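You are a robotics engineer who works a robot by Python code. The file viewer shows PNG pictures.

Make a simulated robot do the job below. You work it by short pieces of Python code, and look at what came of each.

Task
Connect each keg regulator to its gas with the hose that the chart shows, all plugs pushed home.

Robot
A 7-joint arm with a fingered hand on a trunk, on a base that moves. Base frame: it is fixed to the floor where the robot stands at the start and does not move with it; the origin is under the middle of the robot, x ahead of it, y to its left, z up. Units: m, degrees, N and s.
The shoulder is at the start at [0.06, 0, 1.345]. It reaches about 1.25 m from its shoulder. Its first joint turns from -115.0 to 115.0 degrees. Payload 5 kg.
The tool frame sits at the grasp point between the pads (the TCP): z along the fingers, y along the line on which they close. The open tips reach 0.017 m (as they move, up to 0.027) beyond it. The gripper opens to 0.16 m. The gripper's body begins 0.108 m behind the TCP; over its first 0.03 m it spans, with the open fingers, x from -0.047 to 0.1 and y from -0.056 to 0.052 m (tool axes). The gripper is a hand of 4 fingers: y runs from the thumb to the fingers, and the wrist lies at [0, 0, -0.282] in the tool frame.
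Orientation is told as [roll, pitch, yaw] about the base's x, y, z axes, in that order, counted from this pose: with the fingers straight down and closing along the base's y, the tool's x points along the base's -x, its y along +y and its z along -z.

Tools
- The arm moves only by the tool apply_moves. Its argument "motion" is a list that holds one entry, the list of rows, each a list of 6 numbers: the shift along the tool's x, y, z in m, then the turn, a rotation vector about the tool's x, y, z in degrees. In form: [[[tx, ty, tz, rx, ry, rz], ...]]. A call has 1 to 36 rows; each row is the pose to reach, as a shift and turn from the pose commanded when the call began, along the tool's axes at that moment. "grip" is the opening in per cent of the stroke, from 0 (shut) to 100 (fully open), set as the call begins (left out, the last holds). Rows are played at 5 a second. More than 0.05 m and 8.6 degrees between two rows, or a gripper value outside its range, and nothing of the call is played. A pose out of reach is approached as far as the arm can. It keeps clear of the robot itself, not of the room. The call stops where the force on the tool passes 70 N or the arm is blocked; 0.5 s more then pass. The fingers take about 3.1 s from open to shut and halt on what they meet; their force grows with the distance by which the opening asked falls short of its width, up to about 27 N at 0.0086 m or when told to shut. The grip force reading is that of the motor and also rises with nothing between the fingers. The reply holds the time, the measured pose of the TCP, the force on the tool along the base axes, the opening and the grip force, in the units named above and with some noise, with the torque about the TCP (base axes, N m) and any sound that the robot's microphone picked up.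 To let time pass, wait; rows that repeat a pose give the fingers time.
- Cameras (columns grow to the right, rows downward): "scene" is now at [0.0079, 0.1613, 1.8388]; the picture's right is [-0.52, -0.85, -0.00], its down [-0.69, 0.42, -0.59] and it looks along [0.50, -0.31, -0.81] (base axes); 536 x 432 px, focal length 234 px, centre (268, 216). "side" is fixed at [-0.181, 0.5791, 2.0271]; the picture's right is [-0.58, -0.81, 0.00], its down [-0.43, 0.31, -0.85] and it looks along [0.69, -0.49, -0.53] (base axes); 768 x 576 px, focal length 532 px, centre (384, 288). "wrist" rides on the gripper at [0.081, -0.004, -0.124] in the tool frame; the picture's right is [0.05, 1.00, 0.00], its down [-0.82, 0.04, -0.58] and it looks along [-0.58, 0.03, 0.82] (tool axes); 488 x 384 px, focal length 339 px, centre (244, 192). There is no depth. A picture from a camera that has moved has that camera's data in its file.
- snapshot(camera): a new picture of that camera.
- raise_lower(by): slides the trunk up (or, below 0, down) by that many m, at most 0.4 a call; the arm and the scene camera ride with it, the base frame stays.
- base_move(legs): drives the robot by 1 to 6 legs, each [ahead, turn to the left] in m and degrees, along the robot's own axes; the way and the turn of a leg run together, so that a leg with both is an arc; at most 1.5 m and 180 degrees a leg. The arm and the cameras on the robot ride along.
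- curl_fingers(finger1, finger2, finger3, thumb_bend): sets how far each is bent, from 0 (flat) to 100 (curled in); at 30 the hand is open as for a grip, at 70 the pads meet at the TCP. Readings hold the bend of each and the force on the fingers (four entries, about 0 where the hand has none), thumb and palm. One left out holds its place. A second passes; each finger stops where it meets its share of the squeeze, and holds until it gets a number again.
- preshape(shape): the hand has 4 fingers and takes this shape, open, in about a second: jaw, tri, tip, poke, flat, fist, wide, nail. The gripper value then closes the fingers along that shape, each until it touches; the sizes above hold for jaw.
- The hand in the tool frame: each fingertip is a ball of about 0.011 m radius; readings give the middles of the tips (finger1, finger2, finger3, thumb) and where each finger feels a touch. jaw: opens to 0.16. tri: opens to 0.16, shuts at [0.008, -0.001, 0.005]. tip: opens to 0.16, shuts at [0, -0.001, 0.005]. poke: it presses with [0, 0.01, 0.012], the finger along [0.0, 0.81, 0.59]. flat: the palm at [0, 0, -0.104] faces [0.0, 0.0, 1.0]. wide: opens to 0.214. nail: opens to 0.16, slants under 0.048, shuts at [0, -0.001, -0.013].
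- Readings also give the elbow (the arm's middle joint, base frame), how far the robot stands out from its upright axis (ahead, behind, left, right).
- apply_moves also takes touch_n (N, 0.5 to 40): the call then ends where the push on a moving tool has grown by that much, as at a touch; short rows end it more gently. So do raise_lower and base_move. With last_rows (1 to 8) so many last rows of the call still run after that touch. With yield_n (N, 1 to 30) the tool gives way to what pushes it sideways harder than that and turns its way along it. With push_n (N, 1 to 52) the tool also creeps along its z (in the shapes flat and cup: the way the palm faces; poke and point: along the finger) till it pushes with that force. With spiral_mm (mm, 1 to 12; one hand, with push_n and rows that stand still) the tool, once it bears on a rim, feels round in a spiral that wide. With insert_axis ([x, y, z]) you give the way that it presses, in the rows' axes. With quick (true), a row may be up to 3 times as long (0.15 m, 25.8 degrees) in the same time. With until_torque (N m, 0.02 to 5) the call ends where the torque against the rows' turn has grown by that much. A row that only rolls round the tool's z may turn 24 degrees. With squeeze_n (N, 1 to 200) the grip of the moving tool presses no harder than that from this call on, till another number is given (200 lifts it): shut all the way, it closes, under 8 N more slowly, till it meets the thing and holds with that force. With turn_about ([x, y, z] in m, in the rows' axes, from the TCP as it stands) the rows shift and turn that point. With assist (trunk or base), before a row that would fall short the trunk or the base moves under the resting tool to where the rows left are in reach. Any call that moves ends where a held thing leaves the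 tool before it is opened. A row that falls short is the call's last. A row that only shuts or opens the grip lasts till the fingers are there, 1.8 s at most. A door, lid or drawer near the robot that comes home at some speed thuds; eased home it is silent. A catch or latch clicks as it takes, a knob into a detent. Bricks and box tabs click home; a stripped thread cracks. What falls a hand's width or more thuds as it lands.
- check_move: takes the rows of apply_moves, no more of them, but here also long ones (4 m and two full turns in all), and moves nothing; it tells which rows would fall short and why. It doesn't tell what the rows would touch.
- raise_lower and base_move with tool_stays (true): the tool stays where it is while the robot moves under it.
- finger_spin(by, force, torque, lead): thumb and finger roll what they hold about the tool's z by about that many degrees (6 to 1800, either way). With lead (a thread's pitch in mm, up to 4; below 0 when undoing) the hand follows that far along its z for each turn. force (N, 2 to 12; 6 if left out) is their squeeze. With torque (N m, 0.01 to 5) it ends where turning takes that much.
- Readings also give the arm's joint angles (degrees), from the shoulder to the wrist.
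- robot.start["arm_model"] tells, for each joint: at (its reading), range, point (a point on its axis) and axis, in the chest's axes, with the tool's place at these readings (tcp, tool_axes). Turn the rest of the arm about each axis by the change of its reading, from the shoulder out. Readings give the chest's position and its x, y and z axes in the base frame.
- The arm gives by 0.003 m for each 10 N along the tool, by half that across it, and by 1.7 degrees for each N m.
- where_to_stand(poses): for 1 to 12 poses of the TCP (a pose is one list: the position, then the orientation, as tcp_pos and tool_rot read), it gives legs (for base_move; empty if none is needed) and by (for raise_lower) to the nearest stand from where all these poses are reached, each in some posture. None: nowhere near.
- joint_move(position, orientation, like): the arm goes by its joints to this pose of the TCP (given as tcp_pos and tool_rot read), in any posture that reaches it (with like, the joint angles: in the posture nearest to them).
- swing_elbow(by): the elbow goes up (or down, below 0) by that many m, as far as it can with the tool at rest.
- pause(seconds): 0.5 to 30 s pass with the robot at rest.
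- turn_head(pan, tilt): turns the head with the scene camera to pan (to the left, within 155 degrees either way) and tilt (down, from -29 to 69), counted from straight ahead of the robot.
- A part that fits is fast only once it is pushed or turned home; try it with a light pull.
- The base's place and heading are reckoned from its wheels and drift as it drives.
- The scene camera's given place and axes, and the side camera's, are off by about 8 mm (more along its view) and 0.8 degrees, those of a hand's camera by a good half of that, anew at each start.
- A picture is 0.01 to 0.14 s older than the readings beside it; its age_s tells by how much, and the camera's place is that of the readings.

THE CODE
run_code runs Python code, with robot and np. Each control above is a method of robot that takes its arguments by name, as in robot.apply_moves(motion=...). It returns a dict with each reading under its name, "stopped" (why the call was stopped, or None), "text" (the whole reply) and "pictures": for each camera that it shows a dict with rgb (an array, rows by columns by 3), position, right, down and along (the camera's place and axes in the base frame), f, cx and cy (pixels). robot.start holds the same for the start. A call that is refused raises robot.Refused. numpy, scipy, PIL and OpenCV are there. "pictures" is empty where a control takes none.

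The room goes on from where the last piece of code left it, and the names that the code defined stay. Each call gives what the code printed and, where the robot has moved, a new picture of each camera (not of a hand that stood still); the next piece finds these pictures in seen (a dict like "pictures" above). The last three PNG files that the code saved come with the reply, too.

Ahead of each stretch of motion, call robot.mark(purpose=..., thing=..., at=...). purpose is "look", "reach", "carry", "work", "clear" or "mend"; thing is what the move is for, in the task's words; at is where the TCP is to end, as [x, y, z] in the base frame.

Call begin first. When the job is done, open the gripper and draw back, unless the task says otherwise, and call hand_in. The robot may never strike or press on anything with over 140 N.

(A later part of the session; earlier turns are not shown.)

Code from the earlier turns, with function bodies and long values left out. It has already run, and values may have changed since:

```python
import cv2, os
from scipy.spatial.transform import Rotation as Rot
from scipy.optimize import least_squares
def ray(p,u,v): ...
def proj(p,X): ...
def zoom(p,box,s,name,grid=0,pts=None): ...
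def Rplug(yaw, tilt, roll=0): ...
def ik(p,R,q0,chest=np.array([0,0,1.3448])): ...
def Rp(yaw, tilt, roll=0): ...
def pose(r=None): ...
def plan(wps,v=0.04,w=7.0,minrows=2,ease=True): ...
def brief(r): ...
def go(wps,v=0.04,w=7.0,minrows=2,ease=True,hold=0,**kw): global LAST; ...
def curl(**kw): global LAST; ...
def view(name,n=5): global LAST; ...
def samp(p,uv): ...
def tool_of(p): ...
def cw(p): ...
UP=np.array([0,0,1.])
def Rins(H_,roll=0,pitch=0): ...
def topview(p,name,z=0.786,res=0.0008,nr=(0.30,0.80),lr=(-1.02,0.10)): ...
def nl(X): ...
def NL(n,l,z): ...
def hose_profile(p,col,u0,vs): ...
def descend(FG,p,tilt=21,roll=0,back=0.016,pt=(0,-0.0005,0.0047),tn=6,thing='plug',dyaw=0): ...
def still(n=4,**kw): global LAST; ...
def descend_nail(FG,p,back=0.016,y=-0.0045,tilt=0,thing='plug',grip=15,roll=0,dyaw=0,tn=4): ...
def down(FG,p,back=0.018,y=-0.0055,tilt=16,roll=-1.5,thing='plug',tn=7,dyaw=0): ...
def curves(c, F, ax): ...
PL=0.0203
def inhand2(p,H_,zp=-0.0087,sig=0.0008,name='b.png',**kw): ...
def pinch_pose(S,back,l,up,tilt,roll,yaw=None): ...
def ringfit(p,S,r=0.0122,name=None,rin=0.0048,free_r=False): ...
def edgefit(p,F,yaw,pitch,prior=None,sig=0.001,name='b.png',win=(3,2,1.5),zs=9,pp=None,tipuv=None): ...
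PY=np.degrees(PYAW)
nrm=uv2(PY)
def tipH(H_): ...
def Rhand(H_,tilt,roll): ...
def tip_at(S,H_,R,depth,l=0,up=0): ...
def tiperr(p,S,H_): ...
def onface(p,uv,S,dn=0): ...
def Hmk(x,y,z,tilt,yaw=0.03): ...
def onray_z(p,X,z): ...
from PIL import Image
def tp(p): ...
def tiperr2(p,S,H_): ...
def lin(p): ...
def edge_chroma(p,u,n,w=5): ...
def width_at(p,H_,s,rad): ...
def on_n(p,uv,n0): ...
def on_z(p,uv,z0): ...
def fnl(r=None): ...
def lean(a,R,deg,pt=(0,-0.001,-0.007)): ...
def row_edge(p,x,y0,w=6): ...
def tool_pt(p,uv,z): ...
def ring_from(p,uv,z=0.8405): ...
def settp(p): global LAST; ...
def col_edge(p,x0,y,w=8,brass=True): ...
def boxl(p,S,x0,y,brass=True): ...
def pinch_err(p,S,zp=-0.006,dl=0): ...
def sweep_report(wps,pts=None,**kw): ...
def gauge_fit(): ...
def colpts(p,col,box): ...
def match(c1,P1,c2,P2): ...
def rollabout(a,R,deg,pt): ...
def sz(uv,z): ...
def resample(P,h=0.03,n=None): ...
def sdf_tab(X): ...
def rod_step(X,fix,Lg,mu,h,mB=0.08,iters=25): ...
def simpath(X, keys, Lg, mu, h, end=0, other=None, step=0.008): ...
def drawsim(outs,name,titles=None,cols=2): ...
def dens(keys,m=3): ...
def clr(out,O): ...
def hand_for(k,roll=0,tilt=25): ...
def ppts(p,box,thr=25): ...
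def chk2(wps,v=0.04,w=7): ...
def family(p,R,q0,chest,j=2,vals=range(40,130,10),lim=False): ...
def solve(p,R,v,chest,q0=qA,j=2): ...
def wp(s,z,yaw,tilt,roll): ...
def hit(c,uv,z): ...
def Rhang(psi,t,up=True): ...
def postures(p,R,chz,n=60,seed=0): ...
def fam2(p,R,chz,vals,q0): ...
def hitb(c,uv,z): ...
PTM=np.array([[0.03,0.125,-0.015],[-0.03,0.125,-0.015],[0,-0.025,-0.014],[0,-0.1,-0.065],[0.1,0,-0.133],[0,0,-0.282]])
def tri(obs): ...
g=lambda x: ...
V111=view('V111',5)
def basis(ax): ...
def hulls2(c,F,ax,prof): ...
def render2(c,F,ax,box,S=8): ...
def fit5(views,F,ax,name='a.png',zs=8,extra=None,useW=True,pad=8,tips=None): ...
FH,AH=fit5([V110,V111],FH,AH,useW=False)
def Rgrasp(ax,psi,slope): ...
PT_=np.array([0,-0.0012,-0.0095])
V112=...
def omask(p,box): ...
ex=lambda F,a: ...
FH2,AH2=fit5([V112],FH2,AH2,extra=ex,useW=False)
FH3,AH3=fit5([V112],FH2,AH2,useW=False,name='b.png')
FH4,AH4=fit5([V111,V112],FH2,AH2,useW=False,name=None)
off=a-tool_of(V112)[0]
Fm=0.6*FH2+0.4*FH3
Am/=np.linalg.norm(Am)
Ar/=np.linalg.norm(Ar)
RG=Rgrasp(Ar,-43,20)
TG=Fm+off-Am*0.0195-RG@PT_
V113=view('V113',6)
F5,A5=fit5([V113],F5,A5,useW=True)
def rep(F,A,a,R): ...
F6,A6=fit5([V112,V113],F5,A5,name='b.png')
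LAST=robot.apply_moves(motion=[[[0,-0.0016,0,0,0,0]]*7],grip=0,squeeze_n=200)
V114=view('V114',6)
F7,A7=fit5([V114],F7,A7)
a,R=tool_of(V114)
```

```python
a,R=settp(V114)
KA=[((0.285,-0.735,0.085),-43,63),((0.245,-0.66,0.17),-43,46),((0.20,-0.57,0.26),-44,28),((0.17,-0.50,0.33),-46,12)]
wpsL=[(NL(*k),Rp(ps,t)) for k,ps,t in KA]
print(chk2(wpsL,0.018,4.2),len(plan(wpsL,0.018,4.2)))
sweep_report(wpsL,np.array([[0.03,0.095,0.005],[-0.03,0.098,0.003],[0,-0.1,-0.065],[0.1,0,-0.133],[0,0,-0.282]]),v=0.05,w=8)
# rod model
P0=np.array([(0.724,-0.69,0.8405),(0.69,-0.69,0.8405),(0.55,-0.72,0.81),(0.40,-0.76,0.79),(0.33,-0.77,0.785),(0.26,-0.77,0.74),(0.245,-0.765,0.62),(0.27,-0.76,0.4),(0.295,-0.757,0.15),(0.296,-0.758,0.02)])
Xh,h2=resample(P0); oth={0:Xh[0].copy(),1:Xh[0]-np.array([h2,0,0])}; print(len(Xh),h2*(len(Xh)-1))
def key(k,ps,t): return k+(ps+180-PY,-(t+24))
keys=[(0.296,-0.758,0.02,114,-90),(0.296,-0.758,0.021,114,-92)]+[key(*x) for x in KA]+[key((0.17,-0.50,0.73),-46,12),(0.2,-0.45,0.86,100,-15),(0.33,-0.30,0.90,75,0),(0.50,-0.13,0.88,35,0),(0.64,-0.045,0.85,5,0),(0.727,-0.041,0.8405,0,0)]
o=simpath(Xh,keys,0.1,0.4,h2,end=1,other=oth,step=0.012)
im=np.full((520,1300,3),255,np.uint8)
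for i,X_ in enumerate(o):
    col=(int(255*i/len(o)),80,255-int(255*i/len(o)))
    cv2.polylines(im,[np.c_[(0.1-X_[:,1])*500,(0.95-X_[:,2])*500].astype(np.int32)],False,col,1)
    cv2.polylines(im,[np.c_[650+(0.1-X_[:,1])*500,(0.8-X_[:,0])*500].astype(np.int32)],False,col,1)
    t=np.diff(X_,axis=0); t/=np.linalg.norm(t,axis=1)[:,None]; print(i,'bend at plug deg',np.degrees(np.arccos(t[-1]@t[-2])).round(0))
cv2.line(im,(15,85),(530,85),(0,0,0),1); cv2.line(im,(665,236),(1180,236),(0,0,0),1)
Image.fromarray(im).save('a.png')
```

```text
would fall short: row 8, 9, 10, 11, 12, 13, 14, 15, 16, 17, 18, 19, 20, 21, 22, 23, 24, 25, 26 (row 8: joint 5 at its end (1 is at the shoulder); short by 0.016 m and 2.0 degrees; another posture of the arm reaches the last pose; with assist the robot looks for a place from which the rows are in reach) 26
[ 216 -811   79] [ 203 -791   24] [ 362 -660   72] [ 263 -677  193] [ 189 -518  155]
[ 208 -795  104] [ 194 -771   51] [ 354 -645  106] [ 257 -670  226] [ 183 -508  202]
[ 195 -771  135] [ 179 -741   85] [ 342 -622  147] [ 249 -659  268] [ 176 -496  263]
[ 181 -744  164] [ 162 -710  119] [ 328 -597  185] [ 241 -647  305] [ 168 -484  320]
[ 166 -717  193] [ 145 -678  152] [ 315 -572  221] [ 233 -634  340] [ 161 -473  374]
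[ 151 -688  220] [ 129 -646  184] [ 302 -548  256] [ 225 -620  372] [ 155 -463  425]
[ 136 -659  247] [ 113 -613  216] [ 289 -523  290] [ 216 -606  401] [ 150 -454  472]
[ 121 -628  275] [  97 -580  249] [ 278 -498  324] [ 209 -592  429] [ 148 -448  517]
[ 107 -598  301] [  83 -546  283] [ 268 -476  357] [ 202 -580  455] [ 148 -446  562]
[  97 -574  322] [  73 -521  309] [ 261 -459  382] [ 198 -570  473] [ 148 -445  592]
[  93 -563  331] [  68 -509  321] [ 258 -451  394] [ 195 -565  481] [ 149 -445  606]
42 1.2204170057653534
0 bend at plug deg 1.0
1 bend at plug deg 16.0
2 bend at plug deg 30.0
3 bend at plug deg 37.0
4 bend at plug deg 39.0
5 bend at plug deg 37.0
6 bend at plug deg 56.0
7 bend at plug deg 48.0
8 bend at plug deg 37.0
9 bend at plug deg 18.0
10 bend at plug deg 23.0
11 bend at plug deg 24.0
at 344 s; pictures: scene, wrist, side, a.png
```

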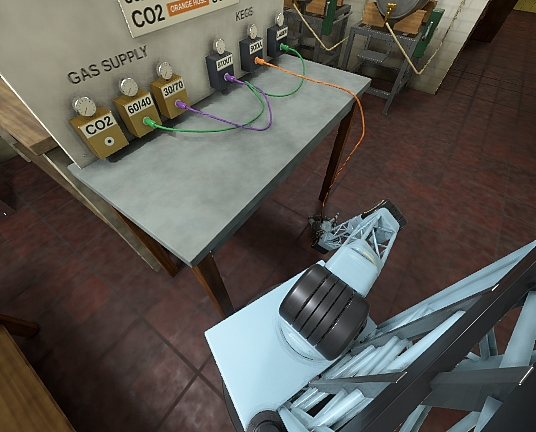

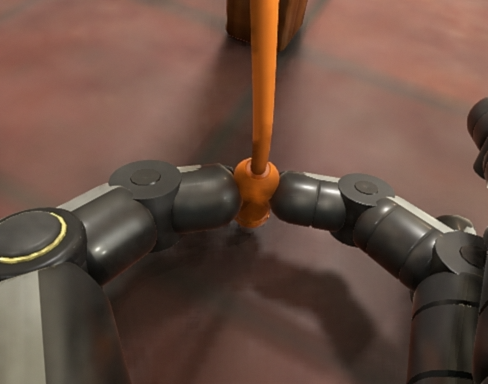

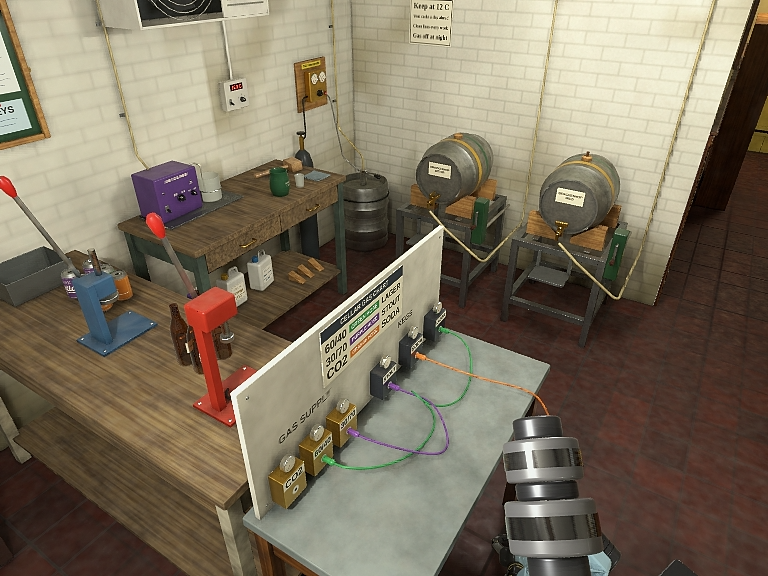

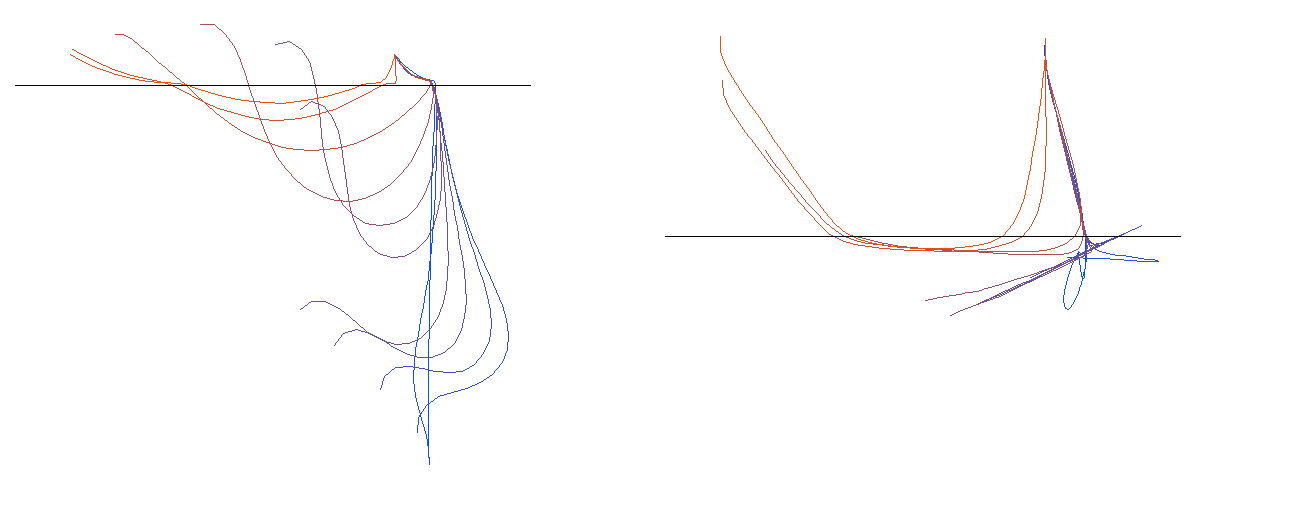

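```python
from scipy.optimize import minimize_scalar
HB=(np.array([-0.0168,-0.001,-0.0012]),np.array([-0.916,-0.008,0.401]))
def Rza(zh,tilt,tiph,H_=HB):
    R0_=Rp(PY+zh,tilt); best=None
    for r in np.arange(-180,180,0.5):
        R_=R0_@Rot.from_rotvec([0,0,np.radians(r)]).as_matrix(); ax=nl(R_@H_[1]); h=np.array([np.cos(np.radians(tiph)),np.sin(np.radians(tiph))])
        if ax[:2]@h>0:
            e=abs(np.arctan2(h[0]*ax[1]-h[1]*ax[0],ax[:2]@h))+0.05*max(0,ax[2])+0.002*(1+ax[2])
            if best is None or e<best[0]: best=(e,R_,r,np.degrees(np.arcsin(ax[2])))
    print('roll',best[2],'pitch',round(best[3]),'err',round(np.degrees(best[0]),1)); return best[1]
settp(V114)
for zs_ in ([(-62,61),(-50,46),(-22,32),(15,26)],[(-60,61),(-42,46),(-12,35),(20,30)],[(-64,61),(-56,44),(-35,28),(15,20)]):
    Rl=[Rp(PY+zs_[0][0],zs_[0][1])]+[Rza(zh,t,113) for zh,t in zs_[1:]]
    wpsL=[(NL(*k),R_) for k,R_ in zip([(0.285,-0.735,0.085),(0.245,-0.66,0.17),(0.205,-0.58,0.26),(0.18,-0.52,0.33)],Rl)]
    print(chk2(wpsL,0.018,4.5),len(plan(wpsL,0.018,4.5)))
    q=np.array(LAST['joint angles'])
    p0,Ra=pose()
    for i,r in enumerate(np.array(plan(wpsL,0.018,4.5))):
        q,e=ik(p0+Ra@r[:3],Ra@Rot.from_rotvec(r[3:],degrees=True).as_matrix(),q,np.array([0,0,0.7455]))
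        if i%3==0: print('  ',np.round(q).astype(int),round(e,2))
```

```text
roll 6.0 pitch -69 err 0.2
roll 29.5 pitch -50 err 0.2
roll 68.5 pitch -30 err 0.1
every row is in reach 25
   [  75  106   24   79  153   63 -117] 0.0
   [  77   97   23   91  156   57 -118] 0.0
   [  79   90   22  101  157   51 -118] 0.0
   [  80   82   21  108  156   44 -117] 0.0
   [  83   75   22  114  153   34 -114] 0.0
   [  88   70   25  118  150   21 -111] 0.0
   [  94   66   30  120  147    7 -109] 0.0
   [  98   62   35  121  150   -9 -108] 0.0
   [ 100   60   38  120  152  -19 -107] 0.0
roll 9.5 pitch -68 err 0.2
roll 35.5 pitch -49 err 0.0
roll 71.5 pitch -29 err 0.1
every row is in reach 25
   [  75  106   24   79  153   62 -117] 0.0
   [  77   97   22   91  154   56 -117] 0.0
   [  79   89   21  100  151   49 -115] 0.0
   [  82   82   21  107  147   39 -112] 0.0
   [  87   76   23  111  140   28 -107] 0.0
   [  94   73   30  115  133   13 -103] 0.0
   [ 103   72   39  116  132   -4 -103] 0.0
   [ 106   69   44  118  137  -19 -102] 0.0
   [ 107   67   47  118  141  -28 -101] 0.0
roll 4.0 pitch -67 err 0.3
roll 22.0 pitch -49 err 0.1
roll 72.0 pitch -28 err 0.1
every row is in reach 25
   [  75  106   24   79  153   63 -117] 0.0
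   [  77   98   23   91  158   58 -119] 0.0
   [  78   90   22  101  162   53 -120] 0.0
   [  78   82   21  109  164   46 -119] 0.0
   [  78   74   19  115  164   38 -115] 0.0
   [  81   67   20  120  163   27 -114] 0.0
   [  84   61   23  123  162   15 -112] 0.0
   [  87   56   26  123  163   -3 -111] 0.0
   [  89   54   29  122  164  -15 -110] 0.0
at 344 s; pictures: scene, wrist, side
```

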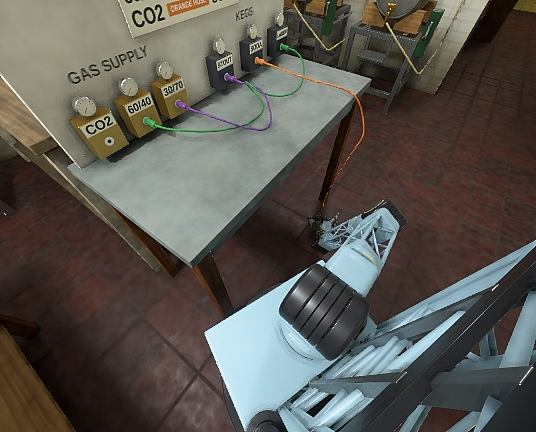

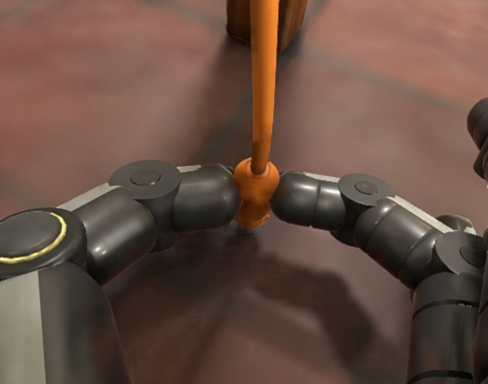

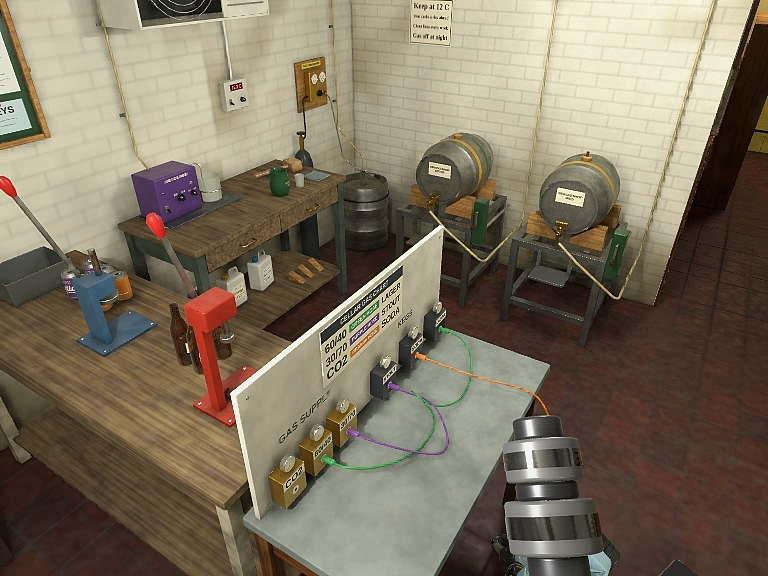

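```python
zs_=[(-62,61),(-50,46),(-22,32),(25,25)]
Rl=[Rp(PY+zs_[0][0],zs_[0][1])]+[Rza(zh,t,112) for zh,t in zs_[1:]]
wpsL=[(NL(*k),R_) for k,R_ in zip([(0.285,-0.735,0.085),(0.245,-0.66,0.17),(0.205,-0.58,0.26),(0.185,-0.52,0.33)],Rl)]
PTL=np.array([[0.03,0.095,0.005],[-0.03,0.098,0.003],[0,-0.106,-0.065],[0.1,0,-0.133],[0,0,-0.282]])
print([nl(wpsL[-1][0]+Rl[-1]@q).round(3) for q in PTL])
t1=chk2(wpsL,0.018,4.5); print(t1)
if t1.startswith('every'):
    robot.mark(purpose='mend',thing='orange hose plug (lift it from the floor back to the table)',at=[float(x) for x in wpsL[-1][0]+UP*0.4])
    go(wpsL,v=0.018,w=4.5); print(nl(np.array(LAST['elbow'])))
    V115=view('V115',3)
    a,R=tool_of(V115); F8,A8=fit5([V115],a+R@HB[0],R@HB[1]); rep(F8,A8,a,R)
```

```text
roll 6.5 pitch -69 err 0.0
roll 30.5 pitch -49 err 0.2
roll 81.0 pitch -25 err 0.1
[array([ 0.133, -0.594,  0.288]), array([ 0.097, -0.545,  0.284]), array([ 0.239, -0.476,  0.433]), array([ 0.189, -0.627,  0.457]), array([ 0.077, -0.57 ,  0.586])]
every row is in reach
stopped None | time 349.2 | tcp_pos [0.37, -0.4098, 0.3316] | tool_rot [-24.7, 4.0, 145.9] | wrist_force [0.4, -0.4, -0.5] | wrist_torque [0.01, 0.0, -0.02] | gripper_width 0.1042 | finger_force 20.7 | bend [26.0, 73.0, 23.0, 57.0] | finger forces [0.1, 21.4, 0.1, 0.0, 20.4, 0.0] | fingertips [[0.0299, 0.0951, 0.0051], [-0.0002, 0.014, -0.0123], [-0.0299, 0.0983, 0.0028], [-0.0007, -0.0193, -0.0139]] | joint angles [100.2, 62.2, 41.8, 117.9, 144.8, -26.1, -95.6] | 
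  >> touch: [-, [-0.0019, 0.0073, -0.0076], -, [-0.0031, -0.0092, -0.0081]]
[-0.1686 -0.4212  0.9525]
front [-0.0149 -0.0006 -0.0029] axis [-0.909  0.019  0.417] tilt 24.7 pinch [-0.     -0.0009 -0.0098] behind front 0.0164
at 349 s; pictures: scene, wrist, side, a.png
```

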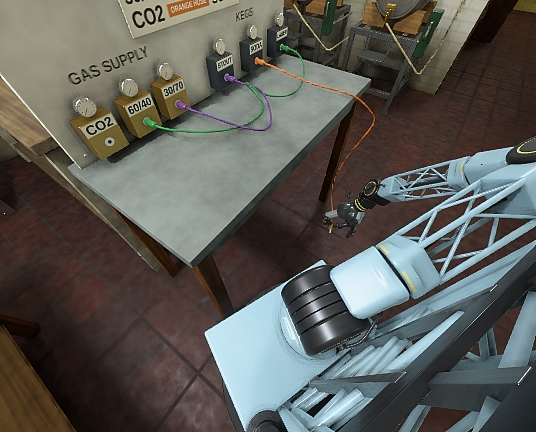

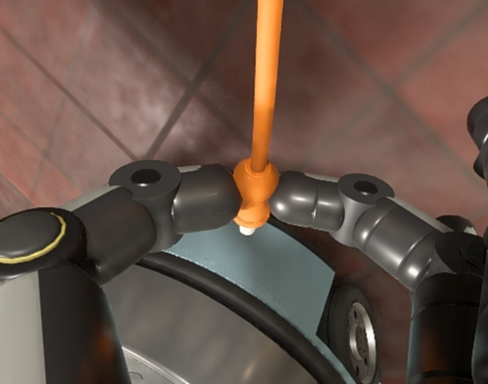

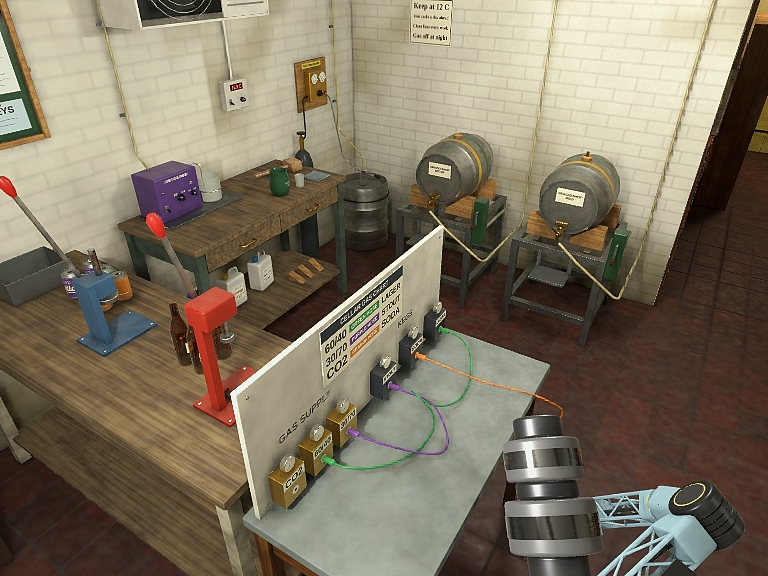

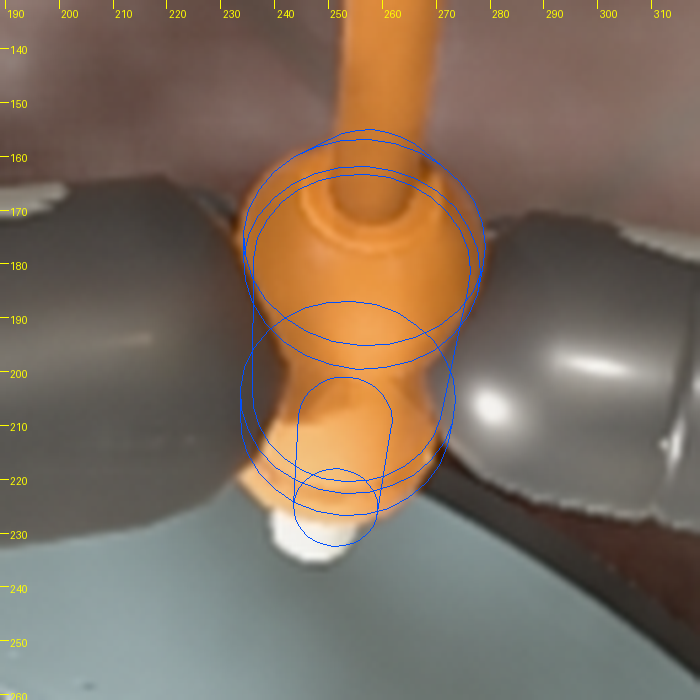

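```python
LAST=robot.raise_lower(by=0.4); brief(LAST); print(LAST['chest position'])
V116=view('V116',3)
zoom(V116,(205,140,305,250),8,'a.png',10)
a,R=settp(V116)
HB=(np.array([-0.0168,-0.0015,-0.0015]),np.array([-0.925,-0.035,0.378]))
SC=NL(0.727,-0.041,0.8405)
def Rfin(tilt,roll,H_):
    # hand orientation with the plug axis level along the panel normal when tilt equals the in-hand tilt
    R_=Rplug(PY,tilt,0); ax=nl(R_@H_[1]); dy=np.degrees(np.arctan2(ax[1],ax[0]))
    return Rot.from_rotvec(nrm*np.radians(roll)).as_matrix()@Rplug(PY-dy,tilt,0)
for roll in (0,12):
    Rf=Rfin(22,roll,HB)
    wpsC=[(NL(0.215,-0.48,0.84),Rza(50,22,103)),(NL(0.33,-0.36,0.89),Rza(55,22,78)),(NL(0.50,-0.18,0.885),Rza(35,22,40)),tip_at(SC,HB,Rf,-0.075,l=-0.015,up=0.015),tip_at(SC,HB,Rf,-0.02)]
    print(roll,chk2(wpsC+[tip_at(SC,HB,Rfin(27,roll,HB),0.03)],0.04,7.5))
```

```text
stopped None | time 354.6 | tcp_pos [0.3695, -0.4093, 0.7311] | tool_rot [-24.8, 4.0, 145.9] | wrist_force [-0.6, 0.3, -0.8] | wrist_torque [-0.01, 0.02, -0.07] | gripper_width 0.1042 | finger_force 20.6 | bend [26.0, 73.0, 23.0, 57.0] | finger forces [0.0, 21.3, 0.0, 0.0, 20.4, 0.1] | fingertips [[0.0299, 0.0951, 0.0051], [-0.0002, 0.014, -0.0123], [-0.0299, 0.0983, 0.0028], [-0.0007, -0.0193, -0.0139]] | joint angles [100.1, 62.2, 41.8, 118.0, 144.7, -26.1, -95.5] | 
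  >> touch: [-, [-0.002, 0.0073, -0.0077], -, [-0.0022, -0.0106, -0.008]]
[0.0005, 0.0003, 1.1476]
roll 120.5 pitch -11 err 0.3
roll 154.5 pitch -3 err 0.3
roll 174.0 pitch -2 err 0.2
0 every row is in reach
roll 120.5 pitch -11 err 0.3
roll 154.5 pitch -3 err 0.3
roll 174.0 pitch -2 err 0.2
12 every row is in reach
at 355 s; pictures: scene, wrist, side, a.png
```

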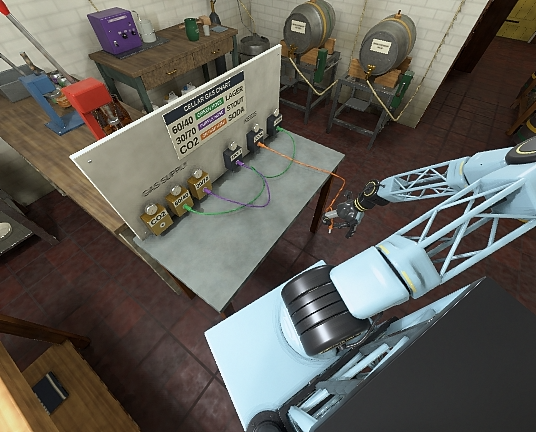

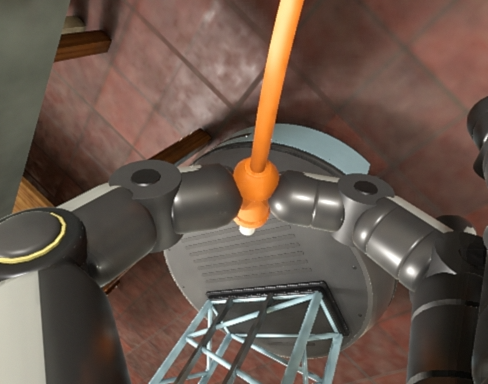

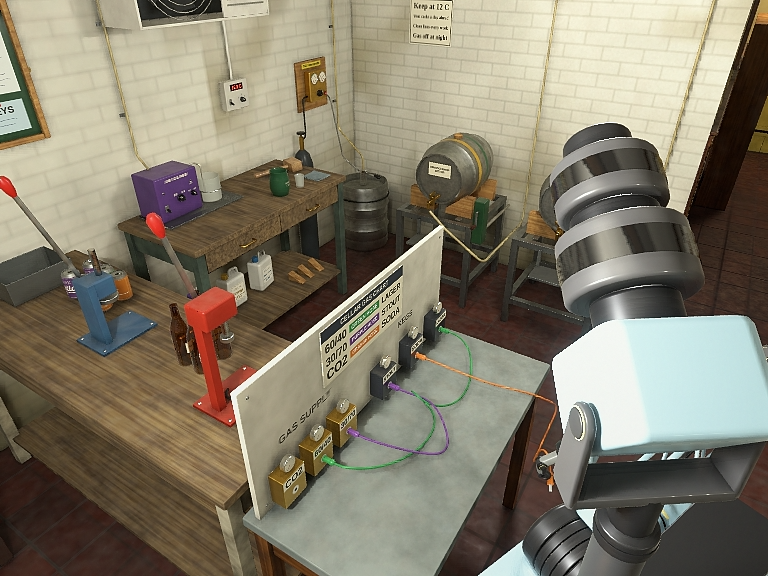

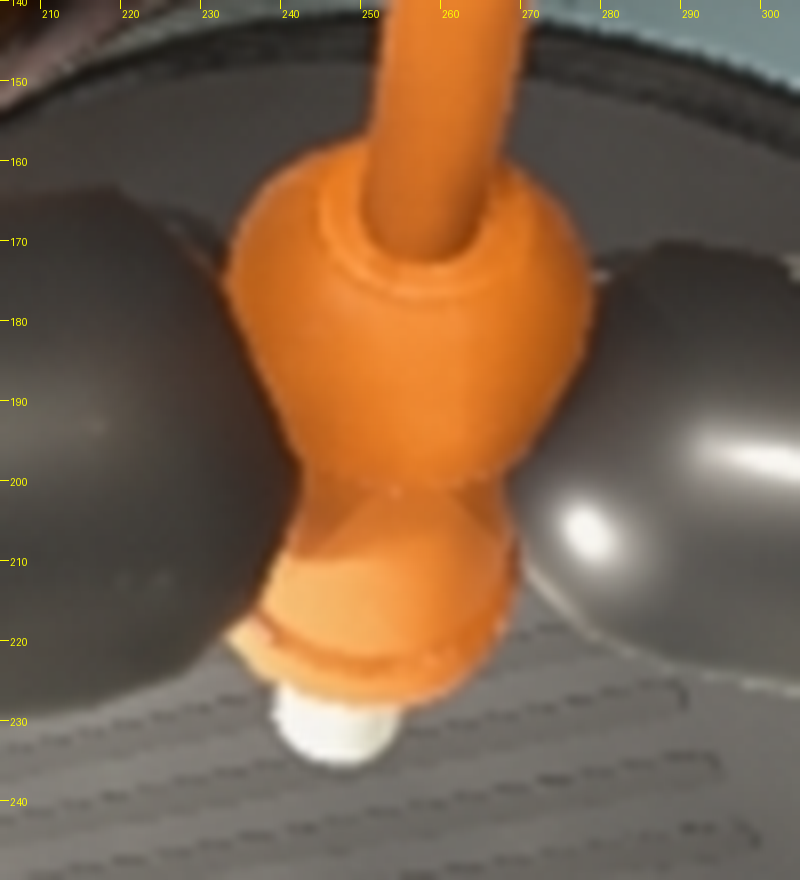

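```python
Rf=Rfin(22,0,HB)
wpsC=[(NL(0.215,-0.48,0.84),Rza(50,22,103)),(NL(0.33,-0.36,0.89),Rza(55,22,78)),(NL(0.50,-0.18,0.885),Rza(35,22,40)),tip_at(SC,HB,Rf,-0.085,l=-0.02,up=0.016),tip_at(SC,HB,Rf,-0.035)]
sweep_report(wpsC,PTL,v=0.05,w=8.3)
n_=len(plan(wpsC,0.025,5.5)); print(n_)
if n_<=36 and chk2(wpsC,0.025,5.5).startswith('every'):
    robot.mark(purpose='carry',thing='orange hose plug to CO2',at=[float(x) for x in wpsC[-1][0]])
    go(wpsC,v=0.025,w=5.5)
    V117=view('V117',6)
    zoom(V117,(180,130,330,320),5.5,'a.png',10)
```

```text
roll 120.5 pitch -11 err 0.3
roll 154.5 pitch -3 err 0.3
roll 174.0 pitch -2 err 0.2
[ 130 -588  707] [  95 -539  705] [ 243 -477  852] [ 189 -627  874] [  82 -570 1006]
[ 131 -573  744] [  99 -522  747] [ 258 -476  887] [ 197 -624  905] [ 102 -569 1046]
[ 137 -548  784] [ 109 -495  793] [ 282 -472  923] [ 211 -616  935] [ 131 -564 1088]
[ 147 -518  809] [ 125 -463  823] [ 307 -464  942] [ 223 -601  952] [ 157 -551 1111]
[ 167 -478  830] [ 153 -422  846] [ 338 -449  957] [ 238 -575  966] [ 186 -524 1129]
[ 194 -433  847] [ 188 -376  865] [ 373 -429  966] [ 259 -543  976] [ 221 -492 1143]
[ 224 -386  858] [ 225 -330  879] [ 407 -408  969] [ 281 -508  980] [ 256 -459 1151]
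[ 254 -341  861] [ 262 -286  883] [ 435 -388  966] [ 299 -472  979] [ 285 -425 1151]
[ 287 -294  862] [ 302 -241  885] [ 463 -365  963] [ 317 -432  977] [ 312 -386 1150]
[ 322 -247  863] [ 344 -196  887] [ 490 -340  960] [ 337 -389  975] [ 340 -347 1150]
[ 358 -201  864] [ 387 -154  888] [ 514 -315  956] [ 357 -346  974] [ 368 -307 1149]
[ 393 -157  865] [ 428 -114  889] [ 535 -292  953] [ 376 -303  972] [ 395 -269 1147]
[ 425 -118  865] [466 -80 889] [ 551 -270  949] [ 392 -262  971] [ 417 -233 1146]
[455 -81 862] [500 -49 886] [ 560 -250  944] [ 404 -221  967] [ 432 -197 1142]
[484 -48 857] [532 -22 881] [ 565 -230  937] [ 414 -180  960] [ 446 -162 1136]
[513 -17 849] [564   1 874] [ 570 -209  928] [ 427 -140  952] [ 461 -127 1128]
[545  11 841] [599  22 865] [ 577 -187  918] [ 444 -100  943] [ 480  -93 1119]
[581  37 832] [636  42 856] [ 590 -164  908] [468 -62 933] [ 505  -61 1109]
[611  49 822] [666  54 846] [ 620 -152  898] [498 -50 924] [ 535  -49 1099]
[627  54 817] [682  59 841] [ 636 -147  893] [514 -45 919] [ 551  -44 1094]
33
stopped None | time 362.0 | tcp_pos [0.6216, 0.2177, 0.8324] | tool_rot [0.2, -21.8, 24.9] | wrist_force [0.1, 0.4, 0.8] | wrist_torque [0.01, -0.02, -0.01] | gripper_width 0.104 | finger_force 21.0 | bend [26.0, 73.0, 23.0, 57.0] | finger forces [0.0, 21.1, 0.0, 0.1, 20.8, 0.0] | fingertips [[0.0299, 0.0951, 0.0051], [-0.0002, 0.014, -0.0123], [-0.0295, 0.099, 0.0026], [0.0, -0.0188, -0.0149]] | joint angles [-21.3, 36.1, -1.3, 127.9, 155.4, 6.4, 110.4] | 
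  >> touch: [-, [-0.0038, 0.0073, -0.0067], -, [-0.002, -0.0098, -0.008]]
at 362 s; pictures: scene, wrist, side, a.png
```

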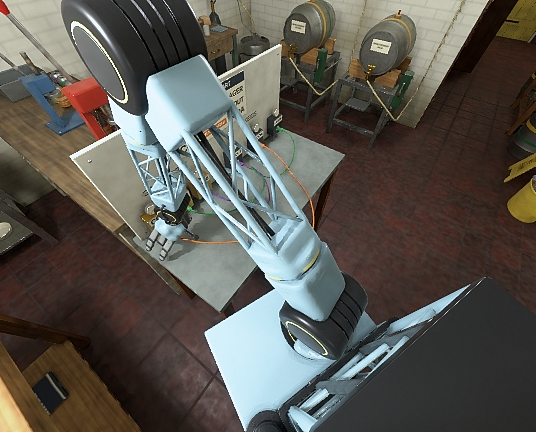

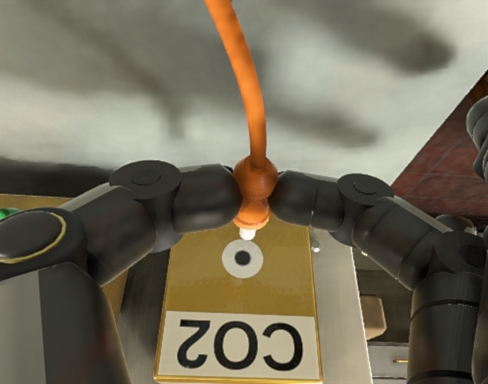

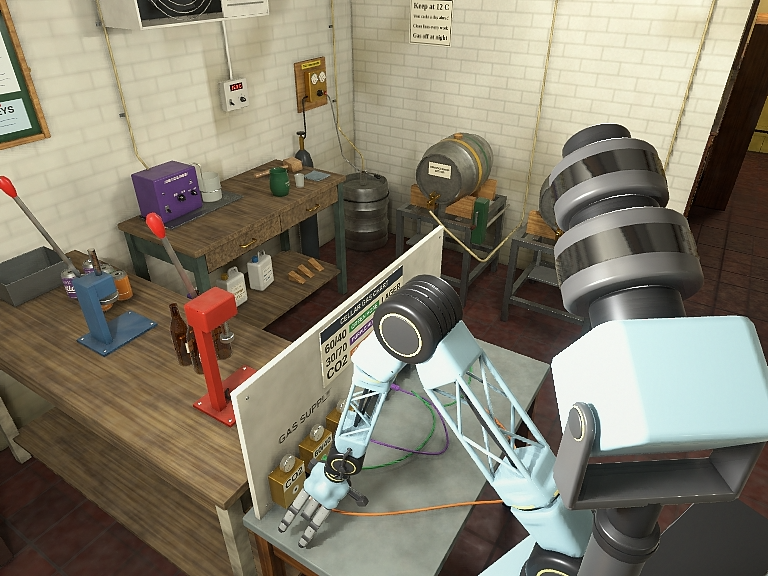

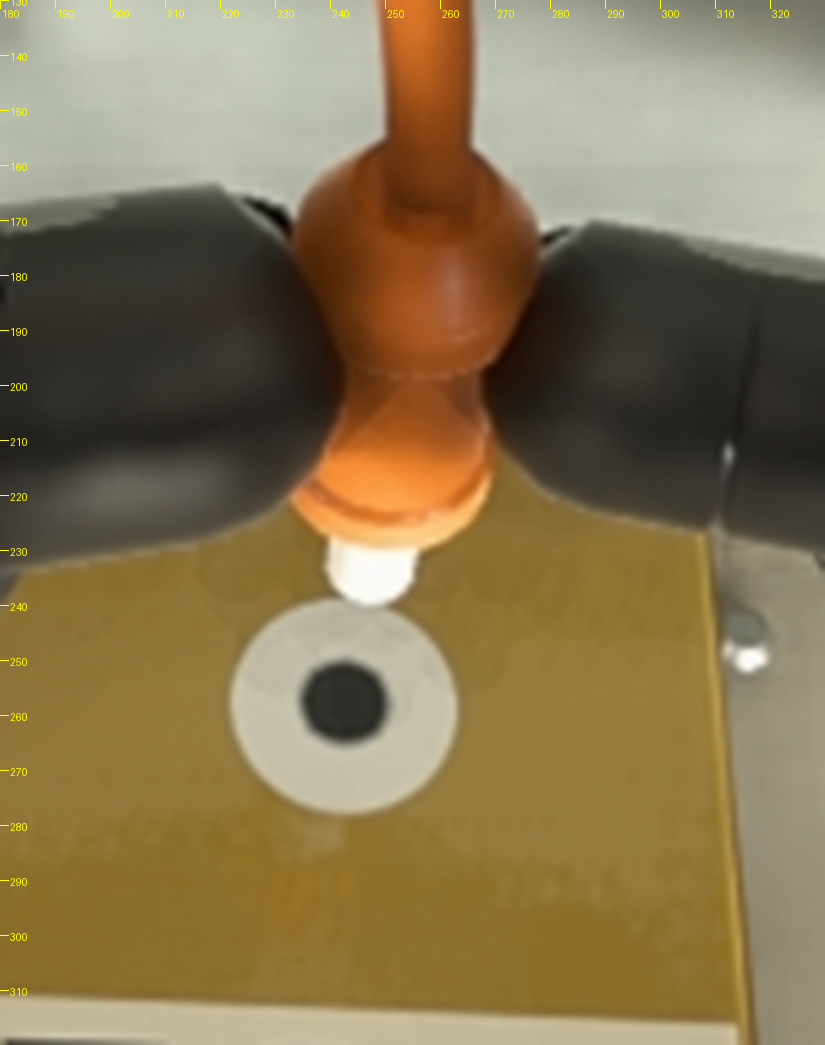

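```python
def curvesB(c,F,ax):
    v=c['position']-F; m=np.cross(ax,v); m/=np.linalg.norm(m); e=np.cross(m,ax); out=[]
    circ=lambda s,r,t:(F+s*ax+r*(np.sin(t)*m+np.cos(t)*e),np.sin(t)*m+np.cos(t)*e)
    for t in np.radians([-50,-40,-30,28,38,48]): out.append(circ(0,0.009,t)+('col',))
    for t in np.radians([-40,-25,-10,10,25,40]): out.append(circ(-0.0045,0.0085,t)+('dark',))
    for t in np.radians([-90,-70,-50,-30,-10,10,30,50,70,90]): out.append(circ(0.019,0.004,t)+('pin',))
    for t in np.radians([-150,-135,-120,120,135,150]): out.append(circ(-0.029,0.0087,t)+('col',))
    for t in np.radians([-30,-15,0,15,30]): out.append(circ(-0.0255,0.0087,t)+('any',))
    return out
def fitB(p,H_,name='b.png',sig=0.0005,zp=-0.0082,s0=0.0185,ssig=0.001,kinds=('col','dark','pin','any'),verbose=True):
    c=cw(p); a,R=tool_of(p); F0_=H_[0]; A0=H_[1]/np.linalg.norm(H_[1]); e1,e2=basis(A0)
    def un(x):
        A=A0+e1*x[3]*.02+e2*x[4]*.02; A/=np.linalg.norm(A); return F0_+x[:3]*.001,A
    x=np.zeros(5)
    for w in (4,2.5,1.5):
        f_,A=un(x); C=curvesB(c,a+R@f_,R@A); obs=[]
        for X_,N,k in C:
            u=proj(c,X_); tt=proj(c,X_+np.cross(R@A,N)*1e-4)-u; tt/=np.linalg.norm(tt); n=np.array([-tt[1],tt[0]])
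            if n@(proj(c,X_+N*1e-4)-u)<0: n=-n
            rr=np.arange(-w-1,w+1.01,0.1); G_=np.mean([samp(p,u+rr[:,None]*n+j*tt) for j in (-.7,0,.7)],0); L=G_@np.array([.3,.59,.11]); r2=rr[8:-8]
            s={'col':np.linalg.norm(G_[16:]-G_[:-16],axis=1),'pin':L[:-16]-L[16:],'dark':(L[16:]+L[:-16])/2-L[8:-8],'any':L[8:-8]-(L[16:]+L[:-16])/2}[k]
            i=np.argmax(s); top=(s>=s[i]-abs(s[i])*.15)&(np.abs(r2-r2[i])<1)
            obs.append((u+r2[top].mean()*n,n,(s[i]>(2 if k in('dark','any') else 10)) and 0<i<len(s)-1 and k in kinds))
        def f(x):
            f_,A=un(x); C=curvesB(c,a+R@f_,R@A); s=f_[0]/A[0]; q=f_-A*s
            return np.r_[[(proj(c,X_)-o)@n/(0.6 if k=='any' else 0.35)*ok for (X_,N,k),(o,n,ok) in zip(C,obs)],(q[2]-zp)/sig,(s-s0)/ssig]
        sol=least_squares(f,x,loss='soft_l1'); x=sol.x
    f_,A=un(x)
    if verbose: print('rms',np.sqrt(np.mean(sol.fun**2)).round(2),'n',sum(o[2] for o in obs),end=' '); rep(a+R@f_,R@A,a,R); print('   tip',(f_+PL*A).round(4))
    if name:
        bx=(215,145,295,260); zs=9; im=np.array(zoom(p,bx,zs,None,10))
        for (X_,N,k),(o,n,ok) in zip(curvesB(c,a+R@f_,R@A),obs):
            cv2.circle(im,tuple(np.round((proj(c,X_)-bx[:2])*zs).astype(int)),3,(255,0,0),-1)
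            if ok: cv2.circle(im,tuple(np.round((o-bx[:2])*zs).astype(int)),5,(0,0,255),1)
        Image.fromarray(im).save(name)
    return f_,A
HB2=fitB(V117,HB); HB2=fitB(V117,HB2)
_=fitB(V117,HB2,name=None,sig=0.005,ssig=0.01)
c=cw(V117); o_,d_=ray(c,242.6,257.8); S0=o_+d_*((0.727-o_@nrm)/(d_@nrm)); print('on n=.727',nl(S0))
SrC=ringfit(V117,S0,0.0125); print(nl(SrC))
tiperr(V117,SrC,HB2); tiperr(V117,S0,HB2); print(tp(V117)[0]-tool_of(V117)[0])
```

```text
rms 1.33 n 31 front [-0.0158 -0.0018 -0.0051] axis [-0.947 -0.016  0.319] tilt 18.6 pinch [ 0.     -0.0015 -0.0104] behind front 0.0166
   tip [-0.035  -0.0021  0.0014]
rms 1.33 n 31 front [-0.0157 -0.0018 -0.0052] axis [-0.947 -0.016  0.32 ] tilt 18.7 pinch [ 0.     -0.0015 -0.0105] behind front 0.0166
   tip [-0.0349 -0.0021  0.0013]
rms 1.01 n 31 front [-0.0153 -0.0018 -0.0057] axis [-0.946 -0.015  0.325] tilt 19.0 pinch [ 0.     -0.0016 -0.0109] behind front 0.0161
   tip [-0.0345 -0.0021  0.0009]
on n=.727 [ 0.727  -0.0407  0.8425]
ring [0.6881 0.2441 0.8417] n 33 rms 0.25
[ 0.729  -0.0405  0.8417]
tip n,l,z mm [-39.6  -0.9   2.4] axis yaw,pitch 1.3 3.2
tip n,l,z mm [-37.6  -0.7   1.6] axis yaw,pitch 1.3 3.2
[0.0004 0.0011 0.0001]
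at 362 s; pictures: b.png
```

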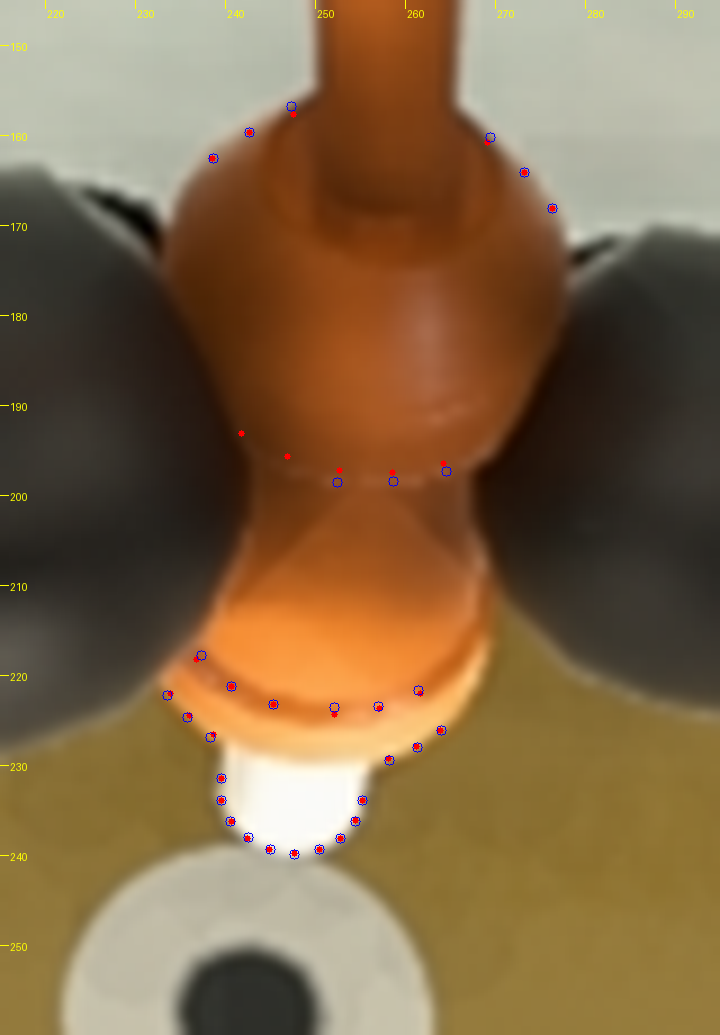

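```python
HB=fitB(V117,HB2,zp=-0.0088,sig=0.0001,s0=0.018,ssig=0.002,name=None)
a,R=settp(V117); off=a-tool_of(V117)[0]
Sm=0.6*SrC+0.4*S0
tiperr(V117,Sm,HB)
tl=np.degrees(np.arctan2(HB[1][2],-HB[1][0]))
Rf=Rfin(tl+0.3,0,HB); w=tip_at(Sm+off,HB,Rf,-0.0065)
t1=chk2([w,tip_at(Sm+off,HB,Rf,0.03)],0.006,2); print(t1)
go([w],v=0.007,w=2,touch_n=4)
V118=view('V118',6)
HB2=fitB(V118,HB,zp=-0.0088,sig=0.0001,s0=0.018,ssig=0.002)
zoom(V118,(205,190,295,290),9,'a.png',10,pts=[proj(cw(V118),Sm)])
tiperr(V118,Sm,HB2)
```

```text
rms 1.13 n 28 front [-0.0171 -0.0017 -0.0035] axis [-0.953 -0.018  0.301] tilt 17.5 pinch [ 0.     -0.0014 -0.0089] behind front 0.0179
   tip [-0.0364 -0.0021  0.0026]
tip n,l,z mm [-37.   -0.6   1.4] axis yaw,pitch 1.2 4.3
every row is in reach
stopped None | time 364.6 | tcp_pos [0.6477, 0.2296, 0.8352] | tool_rot [-0.1, -17.9, 23.7] | wrist_force [-0.6, 0.3, -0.9] | wrist_torque [0.04, -0.02, 0.01] | gripper_width 0.104 | finger_force 21.2 | bend [26.0, 73.0, 23.0, 58.0] | finger forces [0.1, 21.0, 0.1, 0.0, 20.5, 0.1] | fingertips [[0.0299, 0.0951, 0.0051], [-0.0002, 0.014, -0.0123], [-0.0295, 0.099, 0.0026], [0.0, -0.0188, -0.0149]] | joint angles [-15.4, 37.8, 6.6, 121.3, 137.1, -4.3, 128.6] | 
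  >> touch: [-, [-0.0026, 0.0077, -0.0068], -, [-0.0019, -0.01, -0.0075]]
rms 1.85 n 28 front [-0.0164 -0.0018 -0.0054] axis [-0.971 -0.015  0.238] tilt 13.8 pinch [ 0.     -0.0016 -0.0094] behind front 0.0169
   tip [-0.0361 -0.0021 -0.0006]
tip n,l,z mm [-8.1 -0.3  4.9] axis yaw,pitch 0.2 4.1
at 365 s; pictures: scene, wrist, side, b.png, a.png
```

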